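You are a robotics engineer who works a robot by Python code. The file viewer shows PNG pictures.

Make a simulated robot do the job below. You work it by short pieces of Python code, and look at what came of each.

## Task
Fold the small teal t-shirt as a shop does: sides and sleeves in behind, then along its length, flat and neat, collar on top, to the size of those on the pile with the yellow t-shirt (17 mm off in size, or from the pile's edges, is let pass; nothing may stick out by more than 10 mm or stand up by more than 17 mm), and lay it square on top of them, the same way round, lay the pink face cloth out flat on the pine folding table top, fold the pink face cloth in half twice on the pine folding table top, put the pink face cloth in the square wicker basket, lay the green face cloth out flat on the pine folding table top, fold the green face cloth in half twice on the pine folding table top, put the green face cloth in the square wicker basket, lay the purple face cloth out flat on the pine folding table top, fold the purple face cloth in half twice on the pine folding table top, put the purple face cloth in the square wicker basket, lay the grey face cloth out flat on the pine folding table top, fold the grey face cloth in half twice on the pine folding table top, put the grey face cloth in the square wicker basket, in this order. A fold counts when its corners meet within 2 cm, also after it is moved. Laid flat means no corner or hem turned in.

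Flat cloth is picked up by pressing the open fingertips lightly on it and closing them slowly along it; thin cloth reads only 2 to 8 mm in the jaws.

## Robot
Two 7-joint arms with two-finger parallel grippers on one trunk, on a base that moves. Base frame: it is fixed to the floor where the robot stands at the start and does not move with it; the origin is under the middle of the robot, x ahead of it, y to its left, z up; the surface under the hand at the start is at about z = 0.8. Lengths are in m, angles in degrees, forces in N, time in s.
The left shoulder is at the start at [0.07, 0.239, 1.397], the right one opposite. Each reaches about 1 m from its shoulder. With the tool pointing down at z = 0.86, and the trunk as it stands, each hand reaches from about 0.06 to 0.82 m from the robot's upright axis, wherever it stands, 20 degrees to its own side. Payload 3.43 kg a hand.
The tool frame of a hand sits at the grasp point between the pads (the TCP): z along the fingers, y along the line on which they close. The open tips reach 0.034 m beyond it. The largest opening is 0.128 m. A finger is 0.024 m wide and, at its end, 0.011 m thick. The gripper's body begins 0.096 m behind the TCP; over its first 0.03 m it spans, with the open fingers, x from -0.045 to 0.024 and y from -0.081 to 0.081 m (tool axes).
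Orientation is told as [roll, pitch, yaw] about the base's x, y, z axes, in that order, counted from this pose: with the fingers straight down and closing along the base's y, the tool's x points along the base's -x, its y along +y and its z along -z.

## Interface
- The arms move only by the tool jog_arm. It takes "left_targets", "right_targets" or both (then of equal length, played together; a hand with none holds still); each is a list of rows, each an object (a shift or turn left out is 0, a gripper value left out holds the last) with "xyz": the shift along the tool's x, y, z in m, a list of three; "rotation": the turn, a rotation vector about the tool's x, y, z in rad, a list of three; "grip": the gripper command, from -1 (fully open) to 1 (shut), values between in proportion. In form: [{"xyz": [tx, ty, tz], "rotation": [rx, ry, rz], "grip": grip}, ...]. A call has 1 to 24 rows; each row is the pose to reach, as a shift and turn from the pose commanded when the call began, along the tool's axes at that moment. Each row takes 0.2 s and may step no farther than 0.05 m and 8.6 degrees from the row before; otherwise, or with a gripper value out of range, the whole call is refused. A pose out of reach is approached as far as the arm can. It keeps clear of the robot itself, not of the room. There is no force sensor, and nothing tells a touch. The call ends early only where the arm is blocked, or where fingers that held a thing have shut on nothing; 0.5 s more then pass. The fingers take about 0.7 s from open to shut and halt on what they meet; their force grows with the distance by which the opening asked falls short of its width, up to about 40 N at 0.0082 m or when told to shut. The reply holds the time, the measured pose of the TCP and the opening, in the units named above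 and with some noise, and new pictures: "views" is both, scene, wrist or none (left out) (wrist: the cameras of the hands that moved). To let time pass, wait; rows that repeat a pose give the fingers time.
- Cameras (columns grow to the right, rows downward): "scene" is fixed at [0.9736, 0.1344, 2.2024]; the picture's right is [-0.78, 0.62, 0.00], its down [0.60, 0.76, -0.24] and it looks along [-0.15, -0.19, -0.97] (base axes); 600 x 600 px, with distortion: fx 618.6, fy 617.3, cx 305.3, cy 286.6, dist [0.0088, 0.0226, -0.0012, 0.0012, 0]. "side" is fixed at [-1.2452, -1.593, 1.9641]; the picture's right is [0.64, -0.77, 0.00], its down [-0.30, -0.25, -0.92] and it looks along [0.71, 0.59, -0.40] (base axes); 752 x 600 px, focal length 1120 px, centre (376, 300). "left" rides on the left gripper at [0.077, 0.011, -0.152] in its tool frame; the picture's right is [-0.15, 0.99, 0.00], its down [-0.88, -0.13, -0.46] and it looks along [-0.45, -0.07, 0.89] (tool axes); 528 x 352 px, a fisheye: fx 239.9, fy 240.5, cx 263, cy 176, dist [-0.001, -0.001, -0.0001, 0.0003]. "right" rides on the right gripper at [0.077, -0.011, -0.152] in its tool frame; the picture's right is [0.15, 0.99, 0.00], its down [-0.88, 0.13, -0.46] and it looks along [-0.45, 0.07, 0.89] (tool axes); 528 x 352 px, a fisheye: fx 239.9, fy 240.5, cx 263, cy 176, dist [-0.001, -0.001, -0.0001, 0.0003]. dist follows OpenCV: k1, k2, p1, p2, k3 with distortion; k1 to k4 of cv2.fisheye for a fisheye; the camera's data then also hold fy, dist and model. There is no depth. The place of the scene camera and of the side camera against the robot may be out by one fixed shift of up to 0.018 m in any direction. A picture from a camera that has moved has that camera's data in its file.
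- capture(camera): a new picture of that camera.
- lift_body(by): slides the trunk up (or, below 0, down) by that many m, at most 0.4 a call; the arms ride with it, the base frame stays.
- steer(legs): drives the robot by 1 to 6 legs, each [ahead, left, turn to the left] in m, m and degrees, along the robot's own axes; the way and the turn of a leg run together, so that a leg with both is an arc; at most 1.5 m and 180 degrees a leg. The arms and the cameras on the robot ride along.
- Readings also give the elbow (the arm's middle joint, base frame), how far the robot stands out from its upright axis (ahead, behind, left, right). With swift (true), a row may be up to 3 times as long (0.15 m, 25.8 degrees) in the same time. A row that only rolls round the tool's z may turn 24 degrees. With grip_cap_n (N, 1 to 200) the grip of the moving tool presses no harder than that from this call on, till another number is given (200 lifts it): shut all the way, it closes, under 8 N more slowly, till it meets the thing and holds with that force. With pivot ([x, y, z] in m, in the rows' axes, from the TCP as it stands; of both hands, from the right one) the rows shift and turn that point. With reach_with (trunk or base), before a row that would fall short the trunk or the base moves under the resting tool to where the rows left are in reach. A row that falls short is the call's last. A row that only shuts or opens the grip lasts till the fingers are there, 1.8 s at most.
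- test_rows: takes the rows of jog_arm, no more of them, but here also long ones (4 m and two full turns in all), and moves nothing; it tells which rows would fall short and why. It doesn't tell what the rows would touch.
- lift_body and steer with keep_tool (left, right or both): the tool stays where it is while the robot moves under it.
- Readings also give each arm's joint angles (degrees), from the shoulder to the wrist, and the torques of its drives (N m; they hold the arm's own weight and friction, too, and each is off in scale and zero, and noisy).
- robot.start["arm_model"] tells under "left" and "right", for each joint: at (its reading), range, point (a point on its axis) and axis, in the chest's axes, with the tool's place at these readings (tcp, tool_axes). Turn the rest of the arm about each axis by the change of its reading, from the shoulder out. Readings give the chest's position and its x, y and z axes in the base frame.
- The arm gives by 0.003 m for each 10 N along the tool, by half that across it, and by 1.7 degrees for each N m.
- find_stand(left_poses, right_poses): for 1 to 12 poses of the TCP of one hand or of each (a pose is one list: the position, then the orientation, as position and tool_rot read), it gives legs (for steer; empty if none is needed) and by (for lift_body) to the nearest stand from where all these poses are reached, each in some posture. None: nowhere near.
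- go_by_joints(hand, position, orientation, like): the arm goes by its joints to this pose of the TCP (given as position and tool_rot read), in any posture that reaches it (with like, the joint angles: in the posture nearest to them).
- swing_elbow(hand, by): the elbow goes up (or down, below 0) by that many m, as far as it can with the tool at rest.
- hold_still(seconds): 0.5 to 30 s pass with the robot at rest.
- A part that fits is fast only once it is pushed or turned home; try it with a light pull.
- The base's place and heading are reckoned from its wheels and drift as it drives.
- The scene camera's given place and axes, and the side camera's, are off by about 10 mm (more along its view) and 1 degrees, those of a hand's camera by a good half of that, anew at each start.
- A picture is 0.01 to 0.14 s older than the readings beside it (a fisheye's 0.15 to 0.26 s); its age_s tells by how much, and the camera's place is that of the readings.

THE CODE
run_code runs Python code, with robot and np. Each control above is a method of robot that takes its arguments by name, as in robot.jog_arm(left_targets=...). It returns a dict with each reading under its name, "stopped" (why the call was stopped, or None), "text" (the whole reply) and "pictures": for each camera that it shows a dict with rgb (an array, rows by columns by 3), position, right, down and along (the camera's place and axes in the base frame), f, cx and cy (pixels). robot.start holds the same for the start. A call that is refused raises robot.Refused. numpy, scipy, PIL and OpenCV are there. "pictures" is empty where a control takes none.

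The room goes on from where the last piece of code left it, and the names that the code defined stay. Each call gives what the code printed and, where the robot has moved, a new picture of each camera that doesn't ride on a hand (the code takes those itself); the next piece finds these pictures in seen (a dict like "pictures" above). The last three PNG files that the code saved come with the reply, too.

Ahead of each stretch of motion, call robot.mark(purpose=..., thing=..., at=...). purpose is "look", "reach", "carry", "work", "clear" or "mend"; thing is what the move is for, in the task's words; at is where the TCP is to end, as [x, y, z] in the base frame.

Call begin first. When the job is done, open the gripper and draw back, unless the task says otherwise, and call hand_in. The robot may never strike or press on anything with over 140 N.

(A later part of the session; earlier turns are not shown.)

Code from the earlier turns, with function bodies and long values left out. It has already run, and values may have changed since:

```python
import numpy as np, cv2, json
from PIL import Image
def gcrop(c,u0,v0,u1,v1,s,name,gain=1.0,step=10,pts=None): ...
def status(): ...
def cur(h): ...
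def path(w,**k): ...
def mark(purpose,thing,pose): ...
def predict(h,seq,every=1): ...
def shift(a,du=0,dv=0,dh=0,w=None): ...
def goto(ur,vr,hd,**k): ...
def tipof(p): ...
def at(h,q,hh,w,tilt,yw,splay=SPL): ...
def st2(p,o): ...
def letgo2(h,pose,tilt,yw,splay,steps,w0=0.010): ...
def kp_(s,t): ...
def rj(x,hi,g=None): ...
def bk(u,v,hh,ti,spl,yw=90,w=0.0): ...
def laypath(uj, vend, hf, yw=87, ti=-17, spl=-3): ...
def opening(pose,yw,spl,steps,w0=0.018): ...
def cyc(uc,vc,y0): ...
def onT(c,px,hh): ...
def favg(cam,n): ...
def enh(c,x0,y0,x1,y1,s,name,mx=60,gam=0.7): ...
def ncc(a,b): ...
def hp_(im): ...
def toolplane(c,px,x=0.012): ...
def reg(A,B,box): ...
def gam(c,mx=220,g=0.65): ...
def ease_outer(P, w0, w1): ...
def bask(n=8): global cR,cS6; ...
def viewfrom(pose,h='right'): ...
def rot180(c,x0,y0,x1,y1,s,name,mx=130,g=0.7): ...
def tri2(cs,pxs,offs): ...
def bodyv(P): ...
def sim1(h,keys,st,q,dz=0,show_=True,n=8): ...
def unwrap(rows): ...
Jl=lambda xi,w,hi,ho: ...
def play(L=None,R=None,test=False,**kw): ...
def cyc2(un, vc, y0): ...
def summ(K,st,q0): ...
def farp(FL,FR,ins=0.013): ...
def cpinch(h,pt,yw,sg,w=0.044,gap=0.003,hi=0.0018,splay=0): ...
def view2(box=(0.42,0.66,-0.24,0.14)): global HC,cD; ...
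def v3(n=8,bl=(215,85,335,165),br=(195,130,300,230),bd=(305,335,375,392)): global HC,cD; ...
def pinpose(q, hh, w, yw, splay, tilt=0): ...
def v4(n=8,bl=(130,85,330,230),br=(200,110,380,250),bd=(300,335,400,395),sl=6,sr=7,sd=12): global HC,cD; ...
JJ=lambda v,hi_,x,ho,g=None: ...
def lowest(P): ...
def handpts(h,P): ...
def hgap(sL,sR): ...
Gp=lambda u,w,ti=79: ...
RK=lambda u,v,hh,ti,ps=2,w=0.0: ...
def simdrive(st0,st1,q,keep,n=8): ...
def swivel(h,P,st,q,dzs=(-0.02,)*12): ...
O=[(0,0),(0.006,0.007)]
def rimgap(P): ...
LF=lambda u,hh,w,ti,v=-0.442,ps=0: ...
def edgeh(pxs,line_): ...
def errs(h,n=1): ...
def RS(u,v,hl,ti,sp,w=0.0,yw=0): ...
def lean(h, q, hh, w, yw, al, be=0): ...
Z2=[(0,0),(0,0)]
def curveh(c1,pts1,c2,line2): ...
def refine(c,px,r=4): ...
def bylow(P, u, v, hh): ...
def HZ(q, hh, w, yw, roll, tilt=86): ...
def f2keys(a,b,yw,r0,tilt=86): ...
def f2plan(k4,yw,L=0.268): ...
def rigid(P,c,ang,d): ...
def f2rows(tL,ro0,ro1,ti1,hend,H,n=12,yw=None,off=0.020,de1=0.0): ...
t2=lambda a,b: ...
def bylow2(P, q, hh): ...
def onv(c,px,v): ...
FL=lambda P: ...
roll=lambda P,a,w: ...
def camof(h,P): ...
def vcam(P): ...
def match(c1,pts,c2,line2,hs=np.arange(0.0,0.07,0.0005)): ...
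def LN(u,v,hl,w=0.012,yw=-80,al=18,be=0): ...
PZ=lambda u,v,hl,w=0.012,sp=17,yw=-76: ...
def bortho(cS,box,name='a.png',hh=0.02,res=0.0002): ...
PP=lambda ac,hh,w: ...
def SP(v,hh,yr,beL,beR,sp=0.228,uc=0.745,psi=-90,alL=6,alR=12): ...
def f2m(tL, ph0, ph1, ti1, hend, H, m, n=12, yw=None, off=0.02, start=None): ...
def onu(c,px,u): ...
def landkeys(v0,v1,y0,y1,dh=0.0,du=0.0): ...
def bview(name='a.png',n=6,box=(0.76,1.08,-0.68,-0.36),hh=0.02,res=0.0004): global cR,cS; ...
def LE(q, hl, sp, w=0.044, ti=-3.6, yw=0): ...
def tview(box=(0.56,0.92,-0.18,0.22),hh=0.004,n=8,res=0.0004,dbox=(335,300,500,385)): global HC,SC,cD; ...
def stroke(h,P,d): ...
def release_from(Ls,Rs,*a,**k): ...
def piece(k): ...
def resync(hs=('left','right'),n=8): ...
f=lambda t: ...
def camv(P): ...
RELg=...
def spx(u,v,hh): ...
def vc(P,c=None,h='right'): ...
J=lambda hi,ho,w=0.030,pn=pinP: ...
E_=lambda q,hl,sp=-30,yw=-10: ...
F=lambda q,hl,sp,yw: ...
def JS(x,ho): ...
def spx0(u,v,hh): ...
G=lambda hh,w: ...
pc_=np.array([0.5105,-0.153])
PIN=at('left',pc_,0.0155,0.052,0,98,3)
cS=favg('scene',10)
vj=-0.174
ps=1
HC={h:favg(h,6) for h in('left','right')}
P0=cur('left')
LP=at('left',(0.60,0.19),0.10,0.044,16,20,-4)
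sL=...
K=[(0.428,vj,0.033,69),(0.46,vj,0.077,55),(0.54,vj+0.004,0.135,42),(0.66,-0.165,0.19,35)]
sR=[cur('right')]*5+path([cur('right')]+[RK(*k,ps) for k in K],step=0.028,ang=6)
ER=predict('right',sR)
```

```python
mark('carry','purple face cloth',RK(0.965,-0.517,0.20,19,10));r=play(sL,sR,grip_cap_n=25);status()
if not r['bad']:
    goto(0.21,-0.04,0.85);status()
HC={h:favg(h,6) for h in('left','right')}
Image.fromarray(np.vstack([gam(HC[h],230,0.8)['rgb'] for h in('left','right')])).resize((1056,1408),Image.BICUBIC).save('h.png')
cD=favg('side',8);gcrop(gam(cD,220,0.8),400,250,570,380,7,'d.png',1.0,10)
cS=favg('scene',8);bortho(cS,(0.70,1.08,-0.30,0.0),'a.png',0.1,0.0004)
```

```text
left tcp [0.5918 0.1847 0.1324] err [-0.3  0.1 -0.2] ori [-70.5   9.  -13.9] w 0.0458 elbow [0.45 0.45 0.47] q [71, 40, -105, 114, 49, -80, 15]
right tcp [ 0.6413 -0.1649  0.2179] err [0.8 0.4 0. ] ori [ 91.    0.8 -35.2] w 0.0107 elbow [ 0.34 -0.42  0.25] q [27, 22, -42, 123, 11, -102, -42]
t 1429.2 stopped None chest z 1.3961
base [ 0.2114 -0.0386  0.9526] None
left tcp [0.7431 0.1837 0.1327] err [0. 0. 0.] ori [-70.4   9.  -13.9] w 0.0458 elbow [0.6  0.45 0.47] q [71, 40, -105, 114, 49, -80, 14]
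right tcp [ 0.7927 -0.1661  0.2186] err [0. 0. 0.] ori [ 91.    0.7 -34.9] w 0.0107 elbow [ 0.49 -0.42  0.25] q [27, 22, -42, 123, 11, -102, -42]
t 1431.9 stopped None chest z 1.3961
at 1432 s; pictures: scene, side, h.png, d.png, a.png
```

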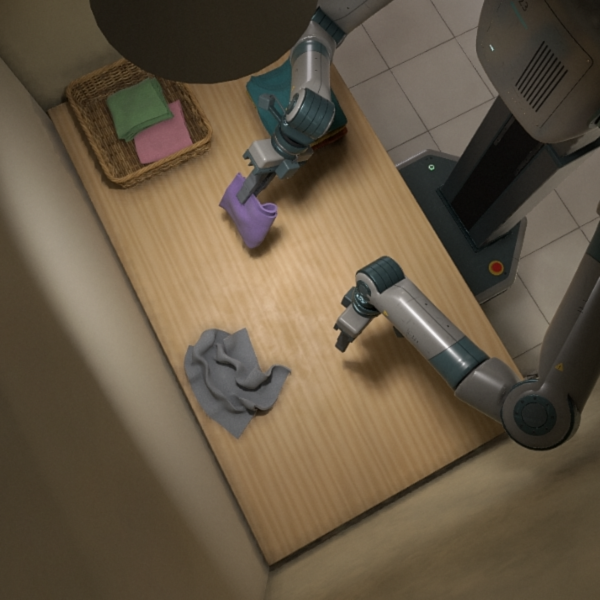

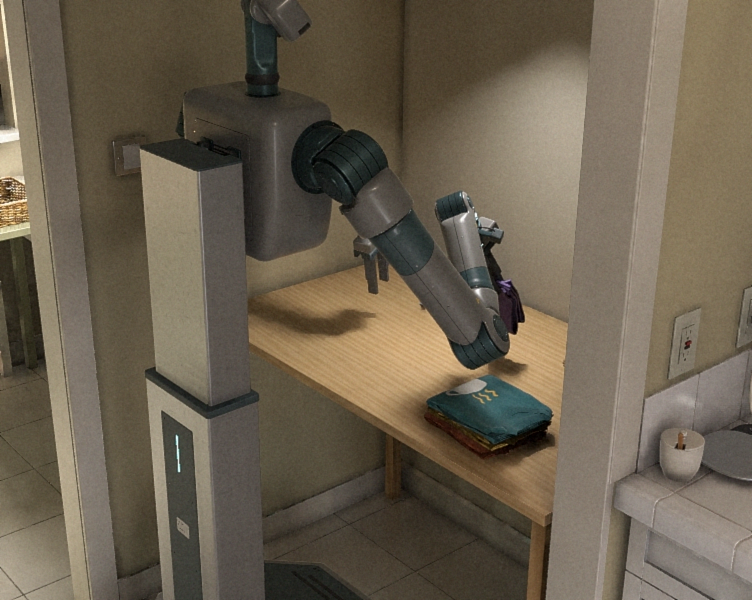

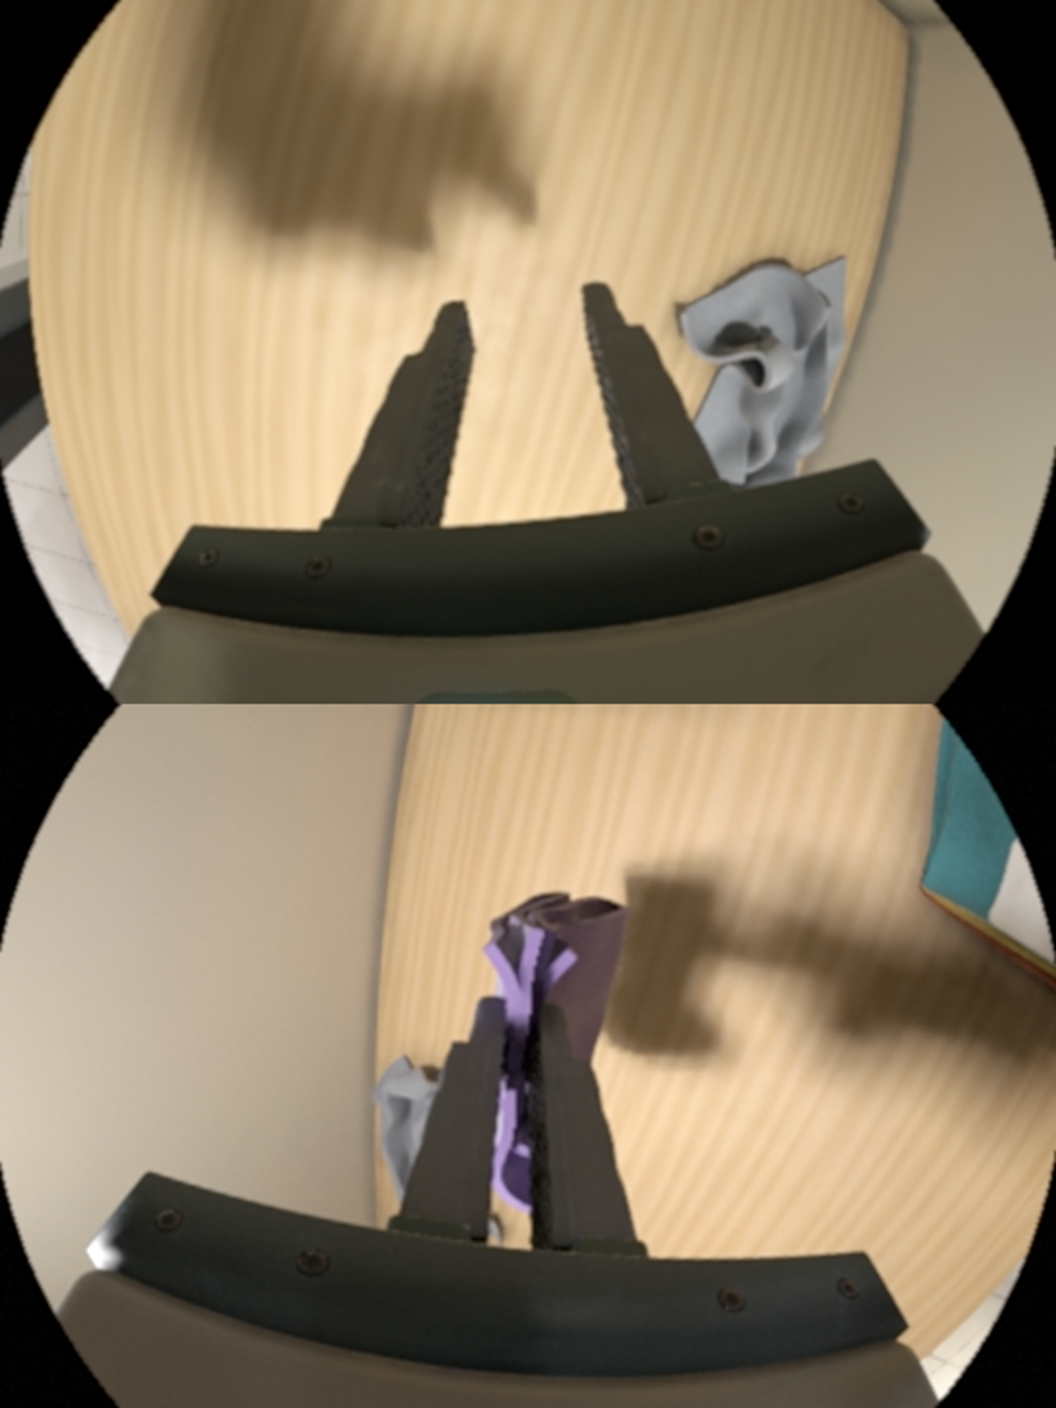

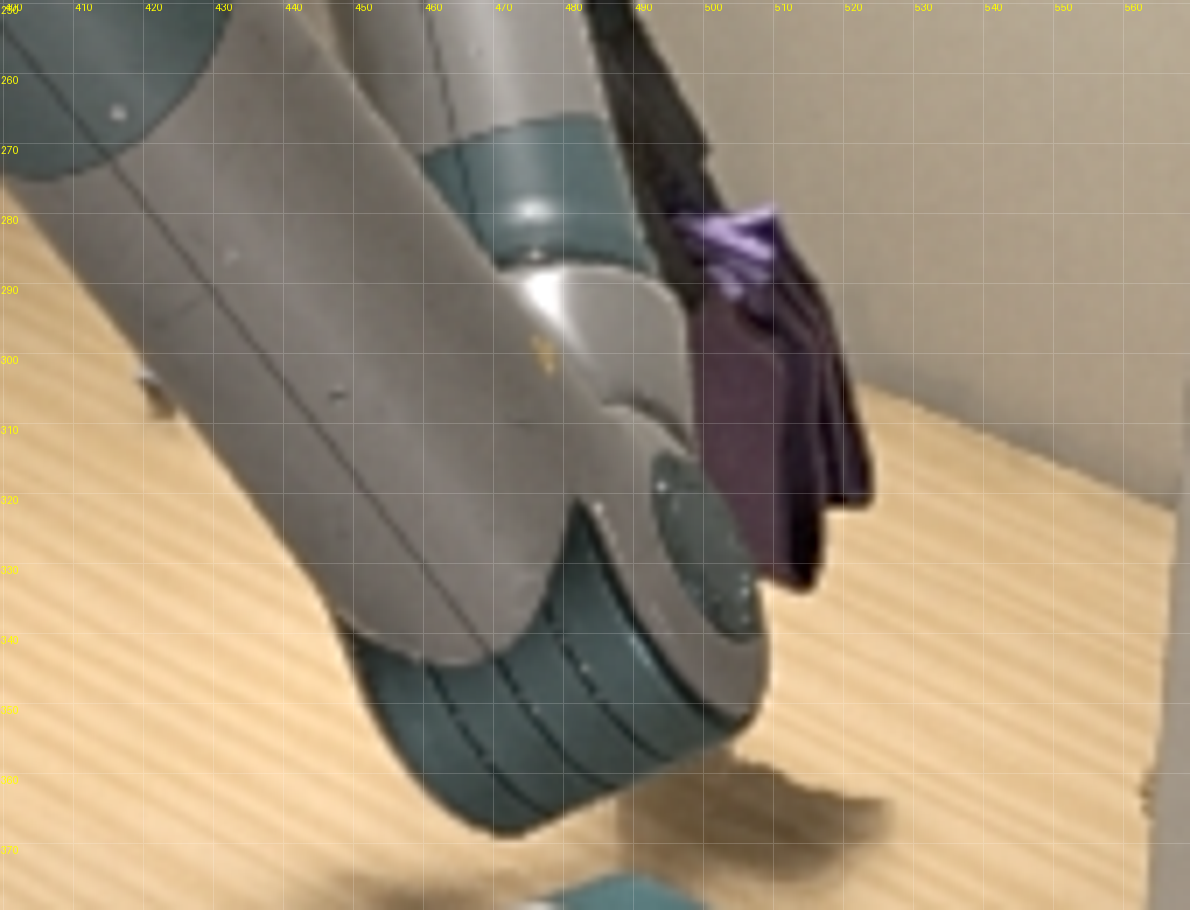

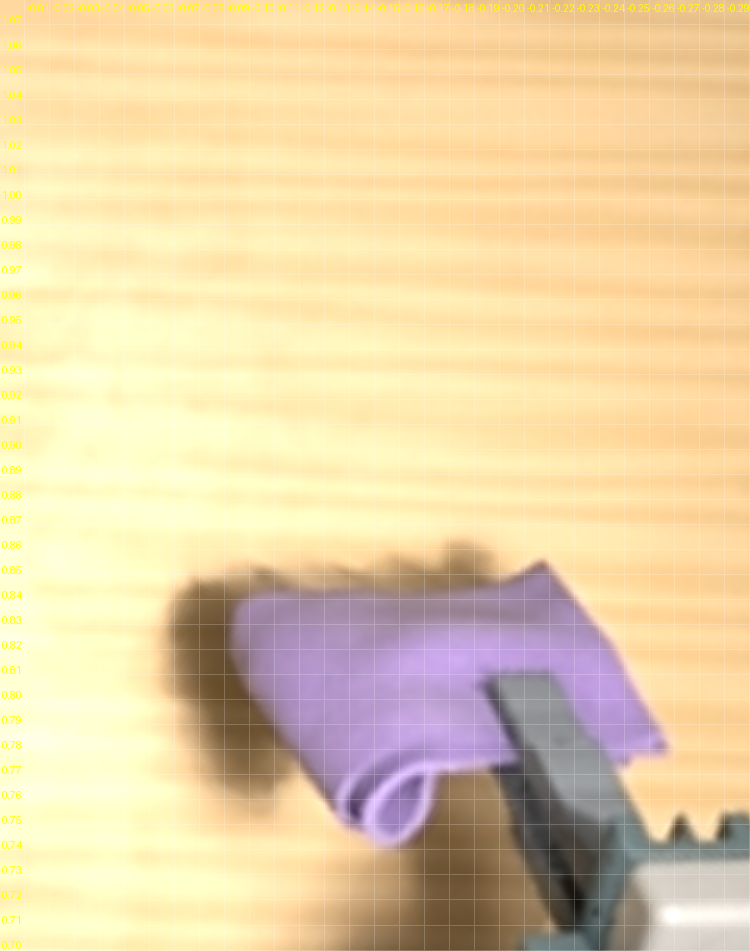

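```python
cR=HC['right']; print(O,Z2,tipof(cur('right')))
print('upper',tri2([cR,cS],[(280,95),spx(0.853,-0.207,0.1)],O),tri2([cR,cD],[(280,95),(522,321)],Z2))
print('lower',tri2([cR,cD],[(312,102),(513,334)],Z2))
gcrop(gam(cR,170,0.7),235,85,325,185,10,'b.png',1.0,5)
```

```text
[(0, 0), (0.006, 0.007)] [(0, 0), (0, 0)] [ 0.81211931 -0.16571244  0.19071484]
upper (array([ 0.8536, -0.2079,  0.0998]), [0.001, 0.001]) (array([ 0.8485, -0.2109,  0.1117]), [0.0009, 0.0009])
lower (array([ 0.8211, -0.21  ,  0.0863]), [0.001, 0.001])
at 1432 s; pictures: b.png
```

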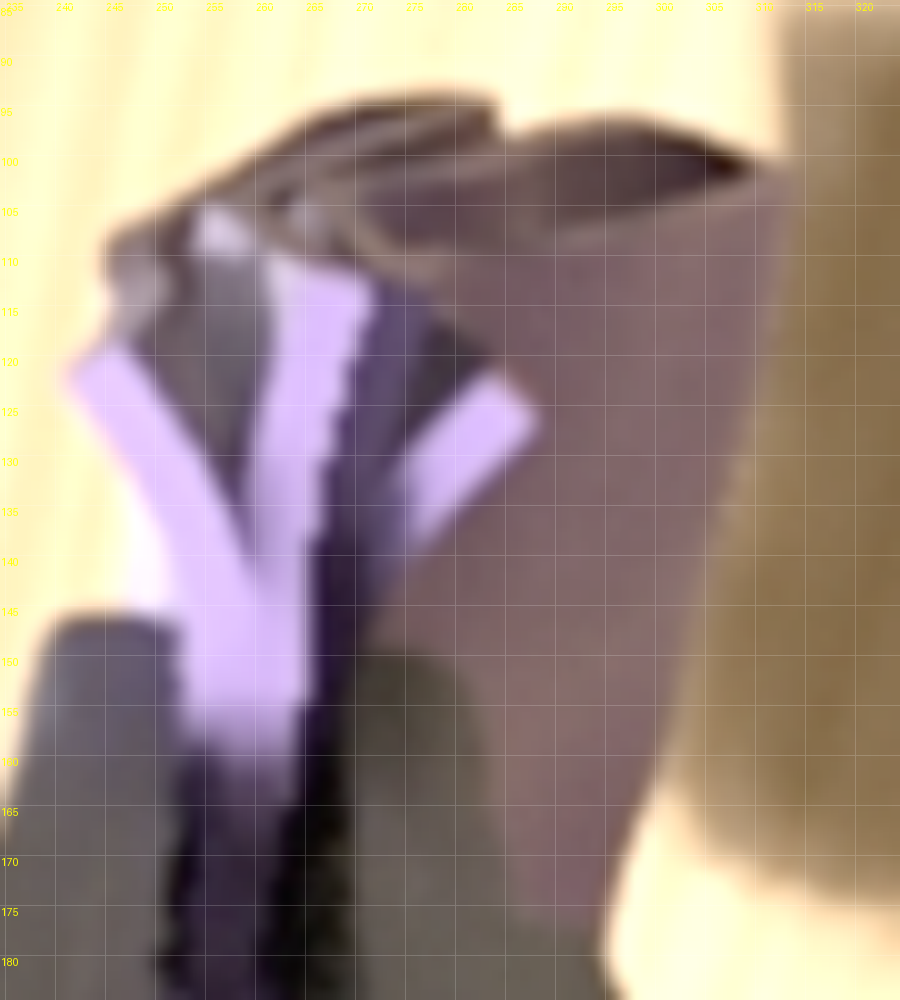

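```python
K=[(0.983,0.190,20,-0.517,10),(0.985,0.168,20,-0.517,10),(0.956,0.156,28,-0.513,7.5),(0.918,0.133,36,-0.506,4.5),(0.886,0.104,40,-0.500,1.5),(0.866,0.080,41,-0.497,0),(0.860,0.068,41,-0.497,0)]
LKs=[RK(u,v,h_,ti,ps_) for u,h_,ti,v,ps_ in K]
sR=path([cur('right'),RK(0.89,-0.26,0.226,33,4),RK(0.945,-0.44,0.230,31,7),RK(0.975,-0.508,0.21,23,9),LKs[0]],step=0.035,ang=6)
s2=path(LKs,step=0.02,ang=4)
E=predict('right',sR+s2);print([rimgap(p) for p in s2[-5:]]);r=play(None,sR+s2,test=True)
if 'every row' in r['text'] and E[:,1].min()>-0.59:
    mark('carry','purple face cloth',LKs[-1]);r=play(None,sR,grip_cap_n=25);status();bview(hh=0.045)
    gcrop(gam(cR,170,0.7),170,30,370,200,6,'b.png',1.0,10)
```

```text
right elbow v range -0.58 -0.42 h min 0.26 end [ 0.35 -0.57  0.29] q [7, 44, -15, 97, 31, -51, -69] res 0.0001
[(0.084, 0.107), (0.072, 0.102), (0.06, 0.099), (0.04, 0.097), (0.031, 0.097)]
test 24 rows: every row is in reach
left tcp [0.7437 0.1828 0.1325] err [ 0.6 -0.9 -0.2] ori [-70.4   9.1 -13.8] w 0.0458 elbow [0.6  0.45 0.47] q [71, 40, -105, 115, 49, -80, 15]
right tcp [ 0.9724 -0.5196  0.2212] err [ 0.9 -0.6 -0.7] ori [ 99.5   3.5 -19.8] w 0.0107 elbow [ 0.55 -0.54  0.4 ] q [48, 41, -29, 68, 51, -82, -94]
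t 1435.9 stopped None chest z 1.3959
at 1437 s; pictures: scene, side, a.png, h.png, b.png
```

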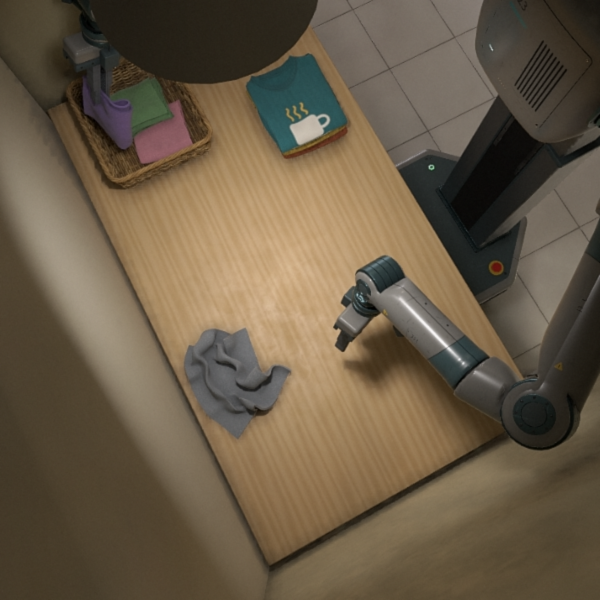

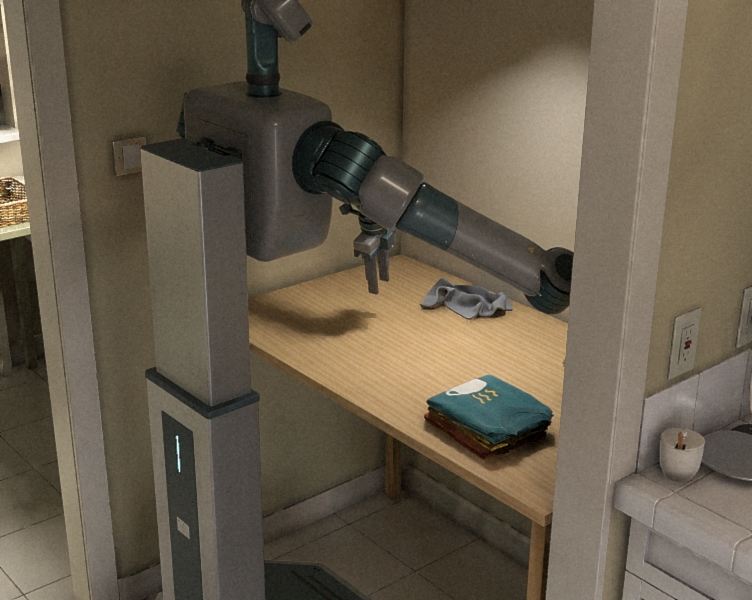

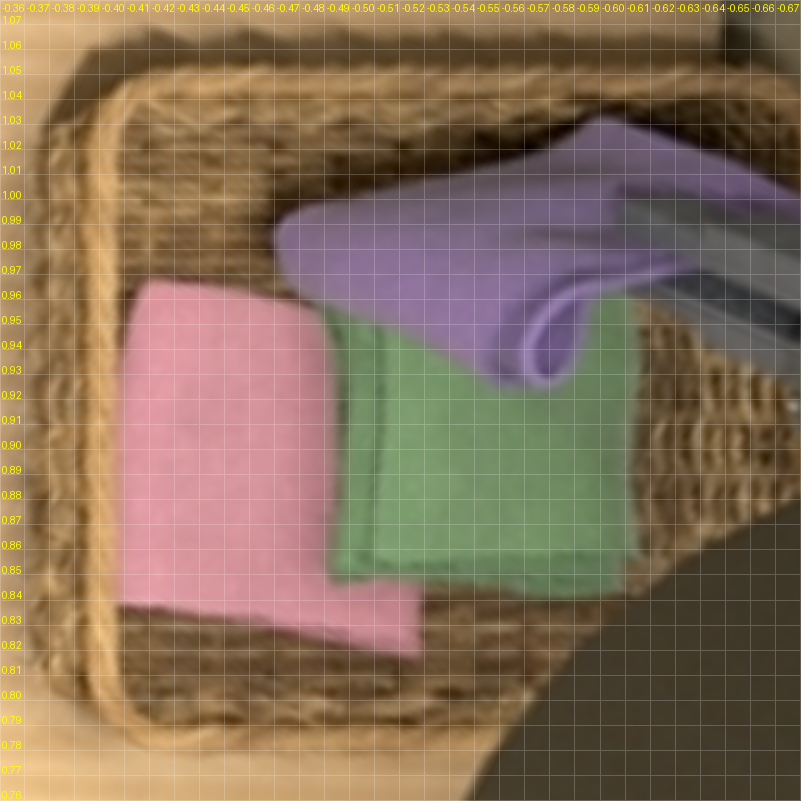

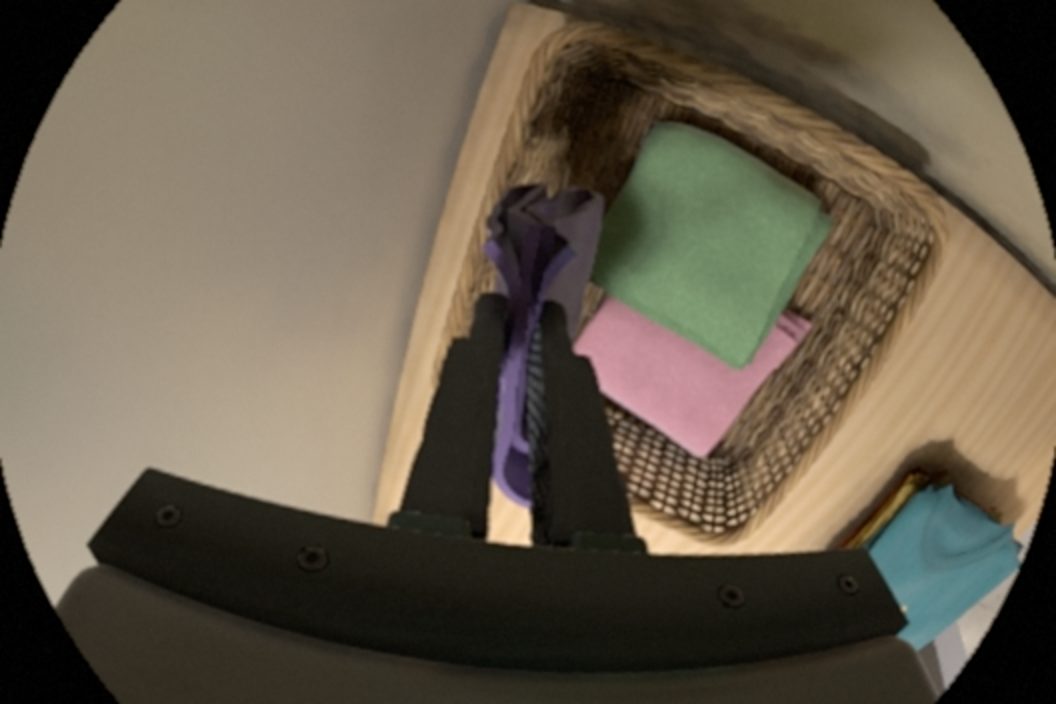

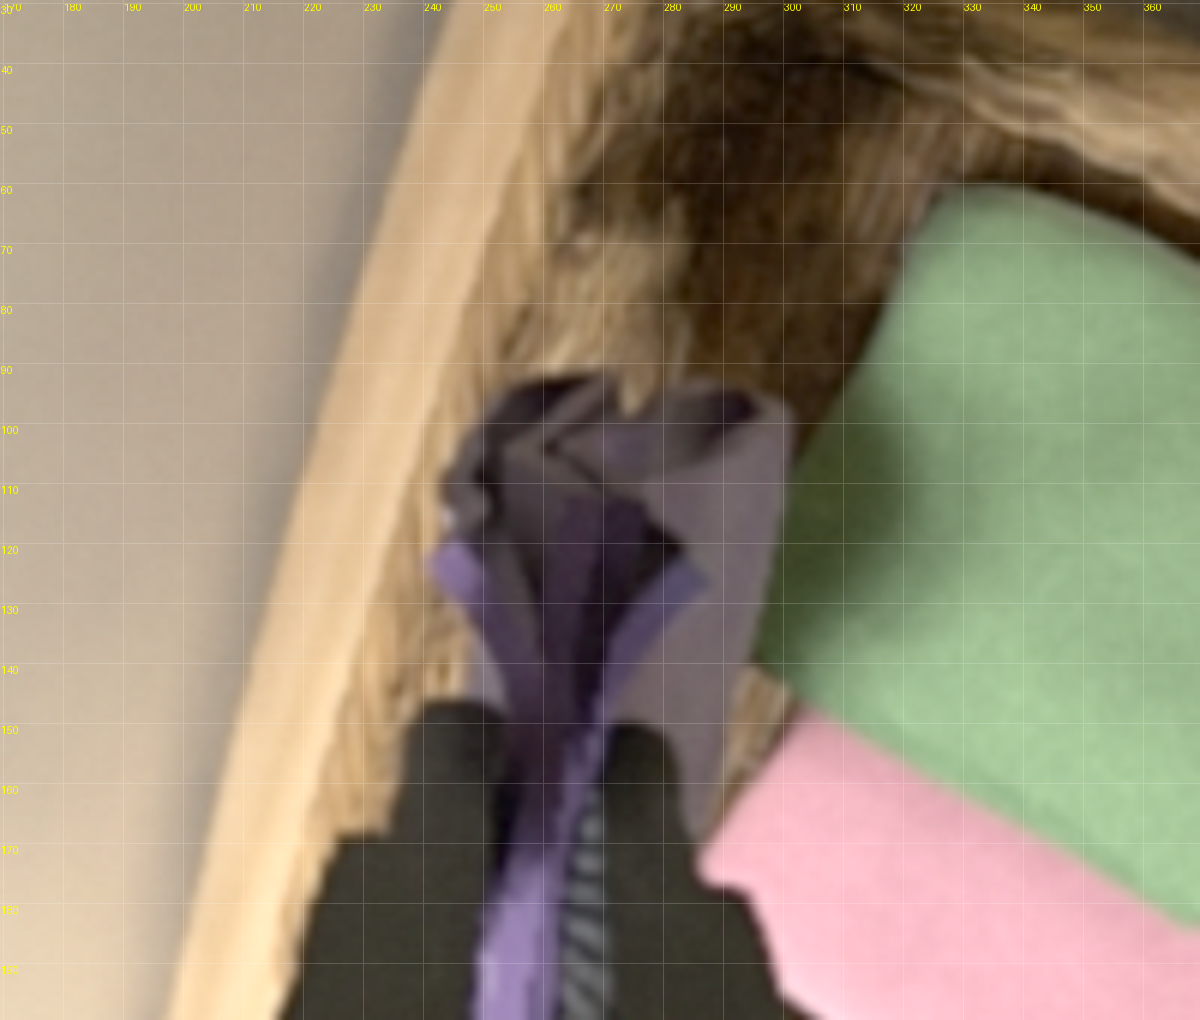

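```python
print('upper',tri2([cR,cS],[(271,93),spx(1.032,-0.60,0.045)],O))
t0=tipof(cur('right'))
for hh in (0.08,0.085,0.09): x=onT(cR,(301,98),hh);print('lower',x.round(4),np.linalg.norm(x-t0).round(4))
print('g4',tri2([cR,cS],[(369,183.5),spx(0.857,-0.505,0.045)],O))
print('g tube far',tri2([cR,cS],[(331,60),spx(0.967,-0.604,0.045)],O))
print('g tube near outer',tri2([cR,cS],[(411,103),spx(0.857,-0.611,0.045)],O))
print('pink far left',tri2([cR,cS],[(286,173),spx(0.967,-0.411,0.045)],O))
print('pink near left',tri2([cR,cS],[(352,228),spx(0.838,-0.395,0.045)],O))
print('green far edge',[onT(cR,p,0.04).round(3) for p in [(312,88),(302,108)]])
```

```text
upper (array([ 1.0214, -0.5584,  0.1047]), [0.0063, 0.0063])
lower [ 0.9862 -0.5611  0.08  ] 0.1185
lower [ 0.9855 -0.5618  0.085 ] 0.1142
lower [ 0.9848 -0.5626  0.09  ] 0.1099
g4 (array([ 0.8601, -0.496 ,  0.0589]), [0.0025, 0.0025])
g tube far (array([ 0.9716, -0.6175,  0.0256]), [0.0041, 0.0041])
g tube near outer (array([ 0.8577, -0.614 ,  0.0397]), [0.0011, 0.0011])
pink far left (array([ 0.9709, -0.4303,  0.0083]), [0.0028, 0.0028])
pink near left (array([ 0.837 , -0.4039,  0.0273]), [0.0002, 0.0002])
green far edge [array([ 0.984, -0.573,  0.04 ]), array([ 0.986, -0.543,  0.04 ])]
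at 1437 s; pictures: none, as the robot has not moved
```

```python
K=[(0.980,0.166,20,-0.517,10),(0.968,0.151,24,-0.516,9),(0.945,0.141,30,-0.512,7),(0.915,0.126,36,-0.506,4.5),(0.886,0.103,40,-0.500,1.5),(0.866,0.082,41,-0.497,0),(0.860,0.072,41,-0.497,0)]
LKs=[RK(u,v,h_,ti,ps_) for u,h_,ti,v,ps_ in K]
s2=path([cur('right')]+LKs[:5],step=0.018,ang=4);print([tipof(p).round(3).tolist() for p in s2])
E=predict('right',s2)
if E[:,1].min()>-0.592:
    r=play(None,s2,grip_cap_n=25);status();bview(hh=0.05)
    gcrop(gam(cR,170,0.7),150,40,370,230,5,'b.png',1.0,10)
```

```text
[[0.982, -0.517, 0.182], [0.978, -0.517, 0.166], [0.969, -0.516, 0.154], [0.957, -0.514, 0.146], [0.943, -0.512, 0.14], [0.93, -0.509, 0.133], [0.917, -0.506, 0.126], [0.904, -0.504, 0.117], [0.892, -0.501, 0.108], [0.886, -0.5, 0.103]]
right elbow v range -0.58 -0.54 h min 0.31 end [ 0.38 -0.58  0.31] q [12, 46, -17, 96, 36, -56, -71] res 0.0
left tcp [0.7437 0.1827 0.1325] err [ 0.6 -1.  -0.2] ori [-70.4   9.1 -13.8] w 0.0458 elbow [0.6  0.45 0.47] q [71, 40, -105, 114, 49, -80, 14]
right tcp [ 0.8651 -0.5004  0.129 ] err [ 1.   0.2 -0. ] ori [ 91.2   1.1 -39.7] w 0.0107 elbow [ 0.38 -0.58  0.31] q [12, 46, -16, 97, 36, -56, -72]
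t 1439.5 stopped None chest z 1.3961
at 1440 s; pictures: scene, side, a.png, h.png, b.png
```

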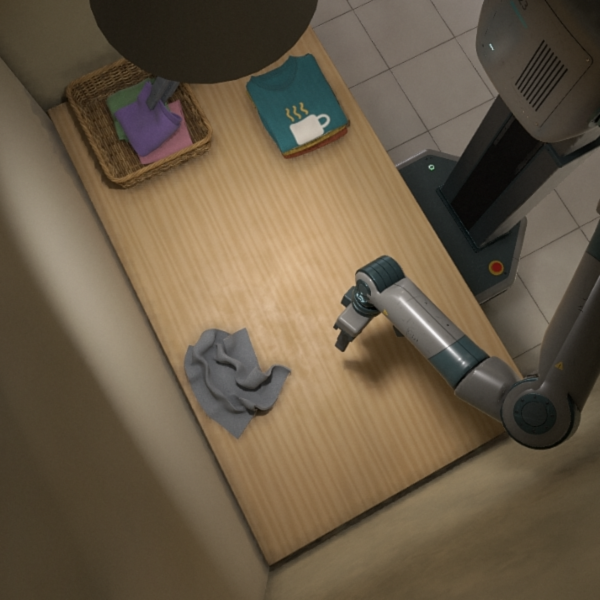

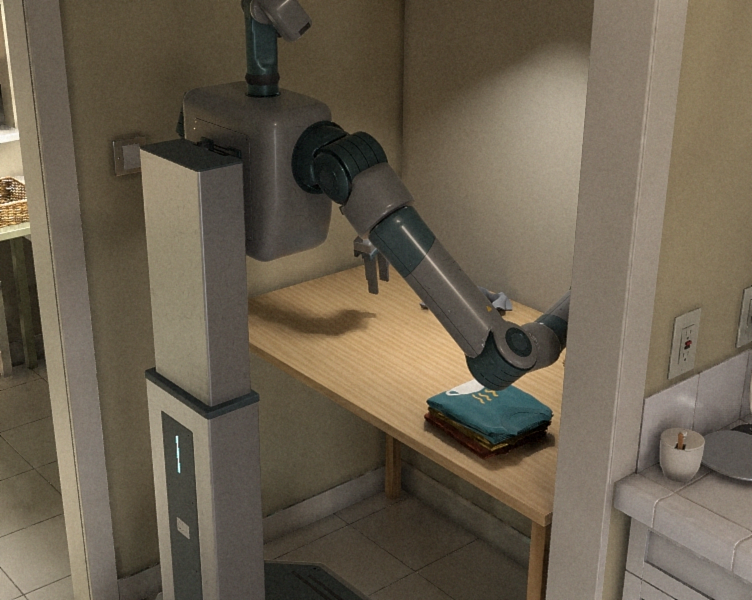

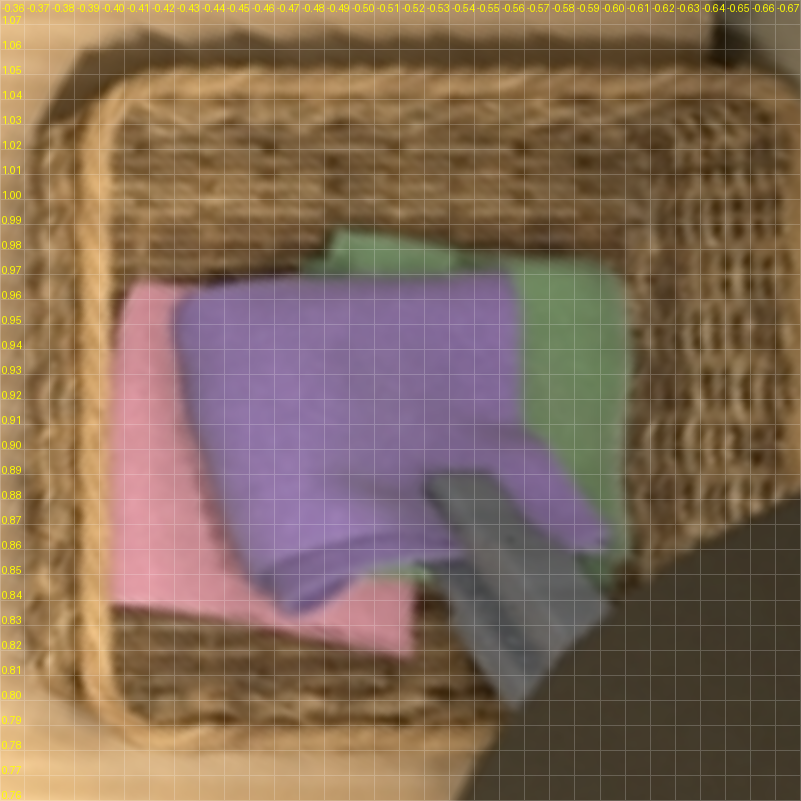

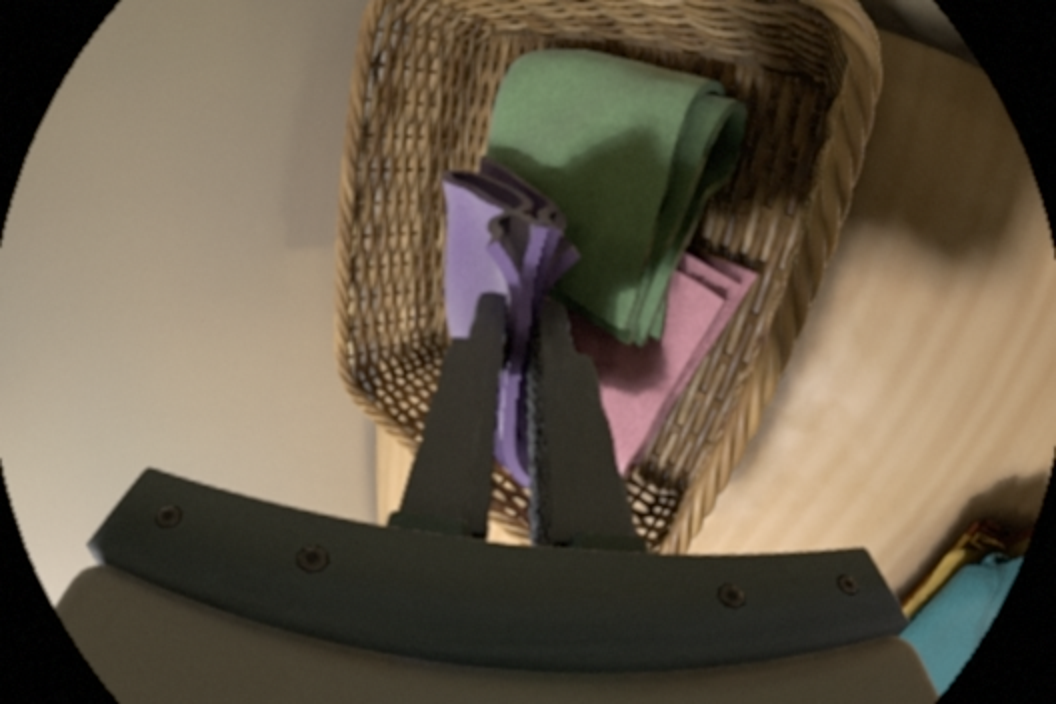

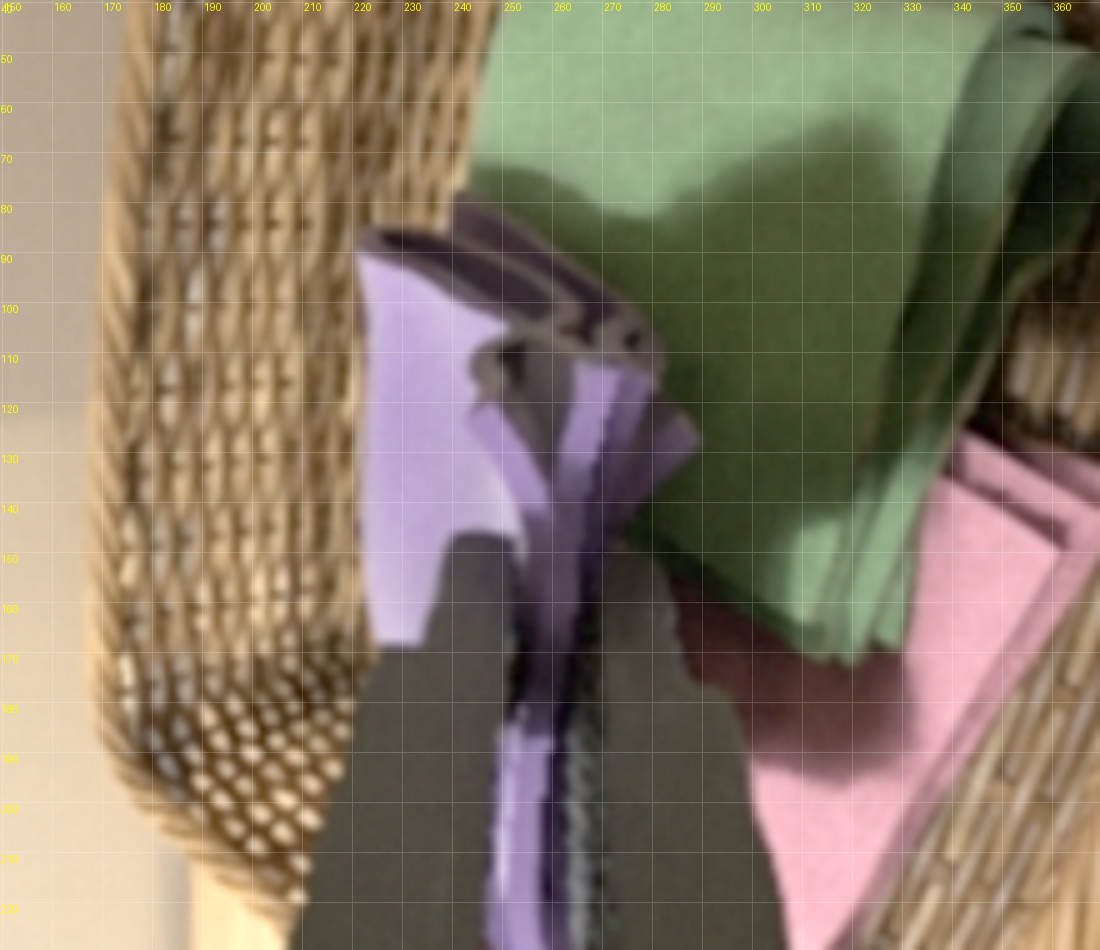

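```python
c1=vc(RK(0.983,-0.517,0.190,20,10))
print('g4',tri2([c1,cR],[(369,183.5),(311.5,170)],Z2),tri2([cR,cS],[(311.5,170),spx(0.857,-0.505,0.045)],O))
print('g1',tri2([cR,cS],[(328,168),spx(0.848,-0.488,0.045)],O))
print('p4',tri2([c1,cR],[(397,168),(362,149)],Z2))
print('upper crease',tri2([cR,cS],[(221,88),spx(0.971,-0.563,0.05)],O),'lower',[onT(cR,(241,79),h_).round(4) for h_ in (0.04,0.048)])
s3=path([cur('right')]+LKs[5:],step=0.015,ang=4);print([tipof(p).round(3).tolist() for p in s3],[lowest(p).round(4) for p in s3[-1:]],[rimgap(p) for p in s3[-2:]])
```

```text
g4 (array([ 0.8596, -0.4929,  0.0546]), [0.0005, 0.0005]) (array([ 0.8575, -0.4955,  0.0609]), [0.0004, 0.0004])
g1 (array([ 0.8491, -0.4933,  0.0371]), [0.0017, 0.0017])
p4 (array([ 0.8274, -0.5235,  0.0294]), [0.0012, 0.0012])
upper crease (array([ 0.9691, -0.544 ,  0.0771]), [0.0018, 0.0018]) lower [array([ 0.9769, -0.5515,  0.04  ]), array([ 0.9692, -0.5526,  0.048 ])]
[[0.881, -0.499, 0.098], [0.872, -0.498, 0.088], [0.864, -0.497, 0.078], [0.86, -0.497, 0.072]] [array([ 0.8517, -0.485 ,  0.0648])] [(0.04, 0.097), (0.033, 0.097)]
at 1440 s; pictures: none, as the robot has not moved
```

```python
E=predict('right',s3)
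if E[:,1].min()>-0.592:
    r=play(None,s3,grip_cap_n=25);status();bview(box=(0.78,1.02,-0.64,-0.38),res=0.0003,hh=0.065)
    gcrop(gam(cR,170,0.7),150,40,370,230,5,'b.png',1.0,10)
vb=-0.497
RELp=[(u-0.023,h_+0.022,w,ti+d) for (u,h_,w,ti),d in zip(RELg,(3,3,2,2,1,0,0))]
sR=[LF(u,h_,w,ti,vb) for u,h_,w,ti in RELp]+[LF(0.815,0.085,0.062,4,vb),LF(0.817,0.11,0.06,6,vb)]
print([rimgap(p) for p in sR],[lowest(p).round(3).tolist() for p in sR[:5]]);E=predict('right',sR)
```

```text
right elbow v range -0.58 -0.57 h min 0.29 end [ 0.35 -0.57  0.29] q [6, 44, -15, 97, 31, -52, -69] res 0.0001
left tcp [0.7437 0.1829 0.1324] err [ 0.6 -0.8 -0.3] ori [-70.4   9.  -13.9] w 0.0458 elbow [0.6  0.45 0.47] q [71, 40, -105, 114, 49, -80, 14]
right tcp [ 0.8381 -0.497   0.0974] err [ 0.4  0.  -0.3] ori [ 90.2   0.  -41.1] w 0.0107 elbow [ 0.35 -0.57  0.29] q [6, 44, -14, 98, 30, -52, -69]
t 1440.9 stopped None chest z 1.3967
[(0.028, 0.097), (0.026, 0.097), (0.026, 0.097), (0.022, 0.097), (0.021, 0.097), (0.016, 0.097), (0.015, 0.097), (0.015, 0.097), (0.029, 0.1)] [[0.847, -0.485, 0.06], [0.842, -0.485, 0.058], [0.835, -0.485, 0.057], [0.825, -0.485, 0.058], [0.815, -0.485, 0.059]]
right elbow v range -0.57 -0.54 h min 0.29 end [ 0.49 -0.56  0.35] q [33, 43, -26, 83, 48, -94, -75] res 0.0001
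at 1441 s; pictures: scene, side, a.png, h.png, b.png
```

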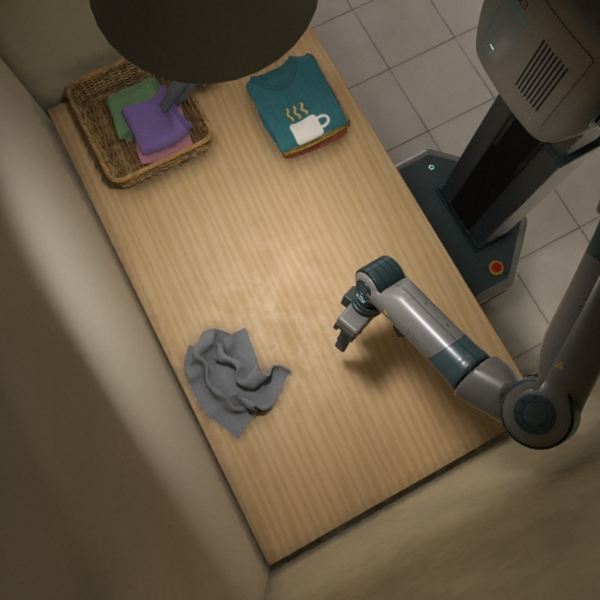

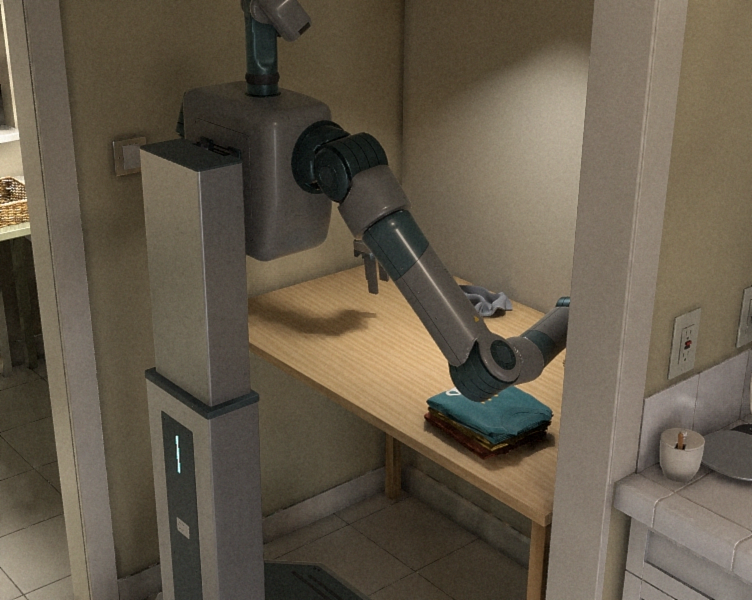

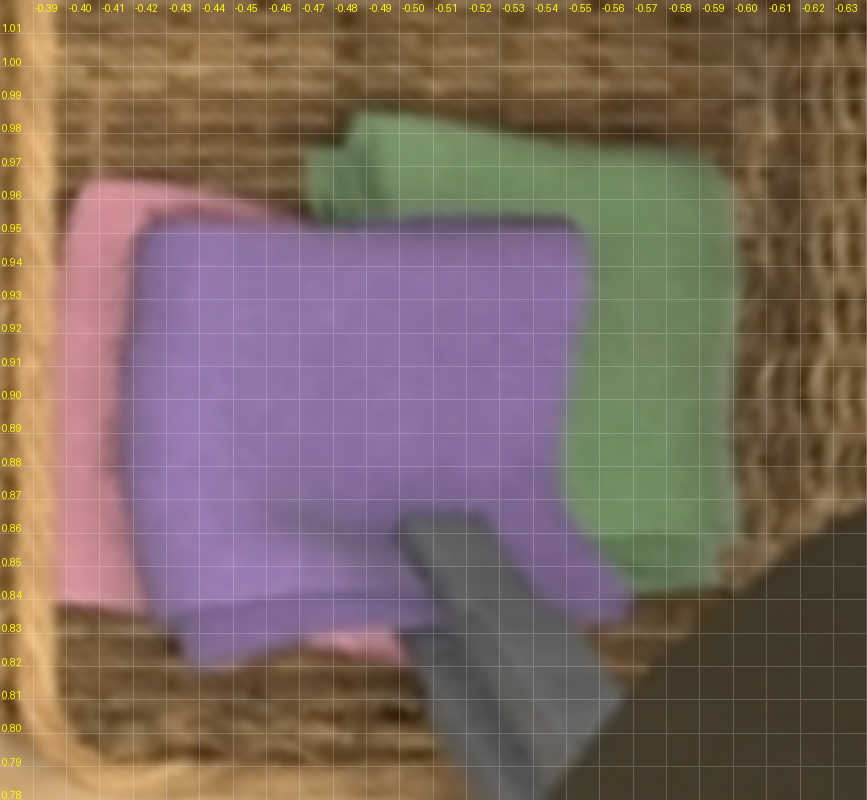

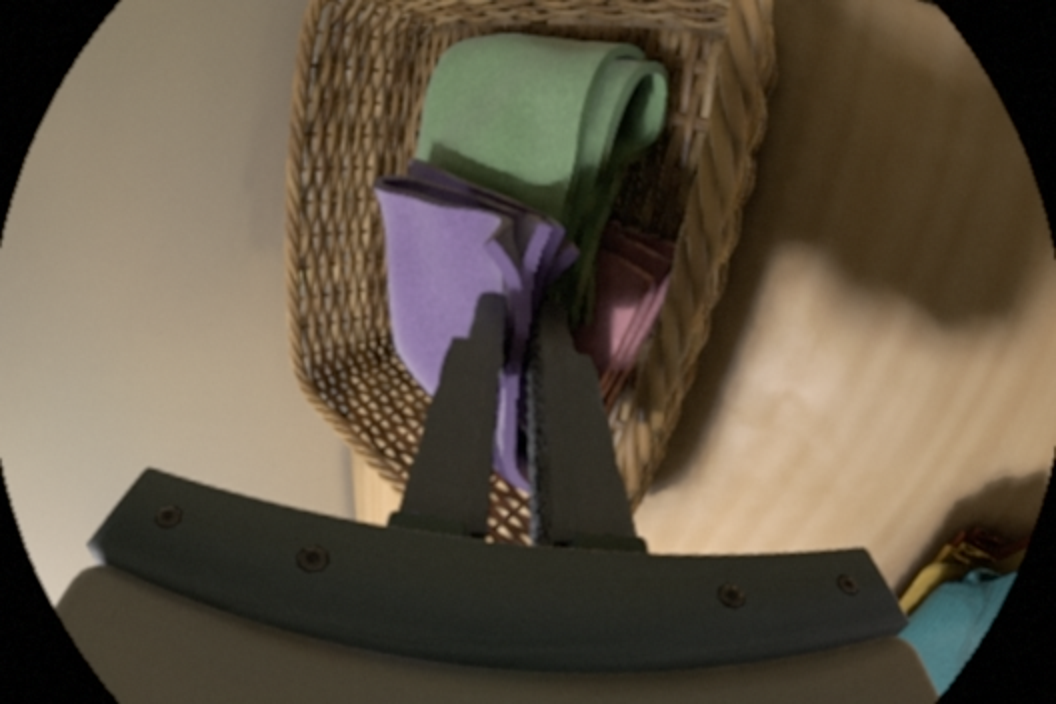

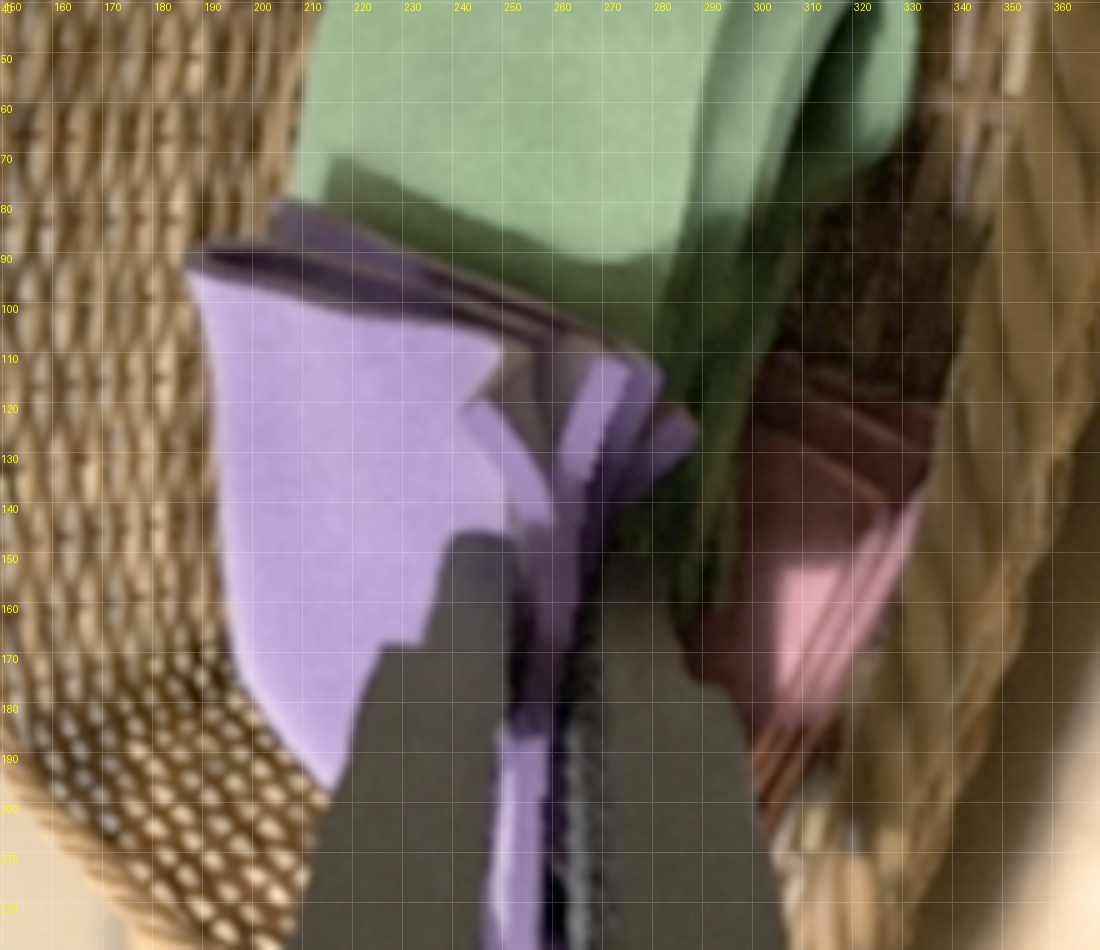

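```python
c0=dict(cR)
sR=[LF(u,h_+0.001,w,ti,vb) for u,h_,w,ti in RELp]+[LF(0.815,0.087,0.062,4,vb),LF(0.817,0.11,0.06,6,vb)]
mark('clear','purple face cloth',sR[-1]);r=play(None,sR,grip_cap_n=25);status()
bview(box=(0.78,1.02,-0.64,-0.38),res=0.0003,hh=0.065,n=10)
gcrop(gam(cR,150,0.7),150,50,350,250,5,'b.png',1.0,10)
```

```text
Traceback (most recent call last):
  File "code725", line 3, in <module>
    mark('clear','purple face cloth',sR[-1]);r=play(None,sR,grip_cap_n=25);status()
                                               ~~~~^^^^^^^^^^^^^^^^^^^^^^^
  File "code383", line 11, in play
    r=robot.jog_arm(**{h+'_targets':unwrap(rows_of(h,s[i:j])) for h,s in seq.items()},views='none',**kw);upd(r)
Refused: row 5 steps farther than a row can; nothing moved
at 1441 s; pictures: scene, side
```

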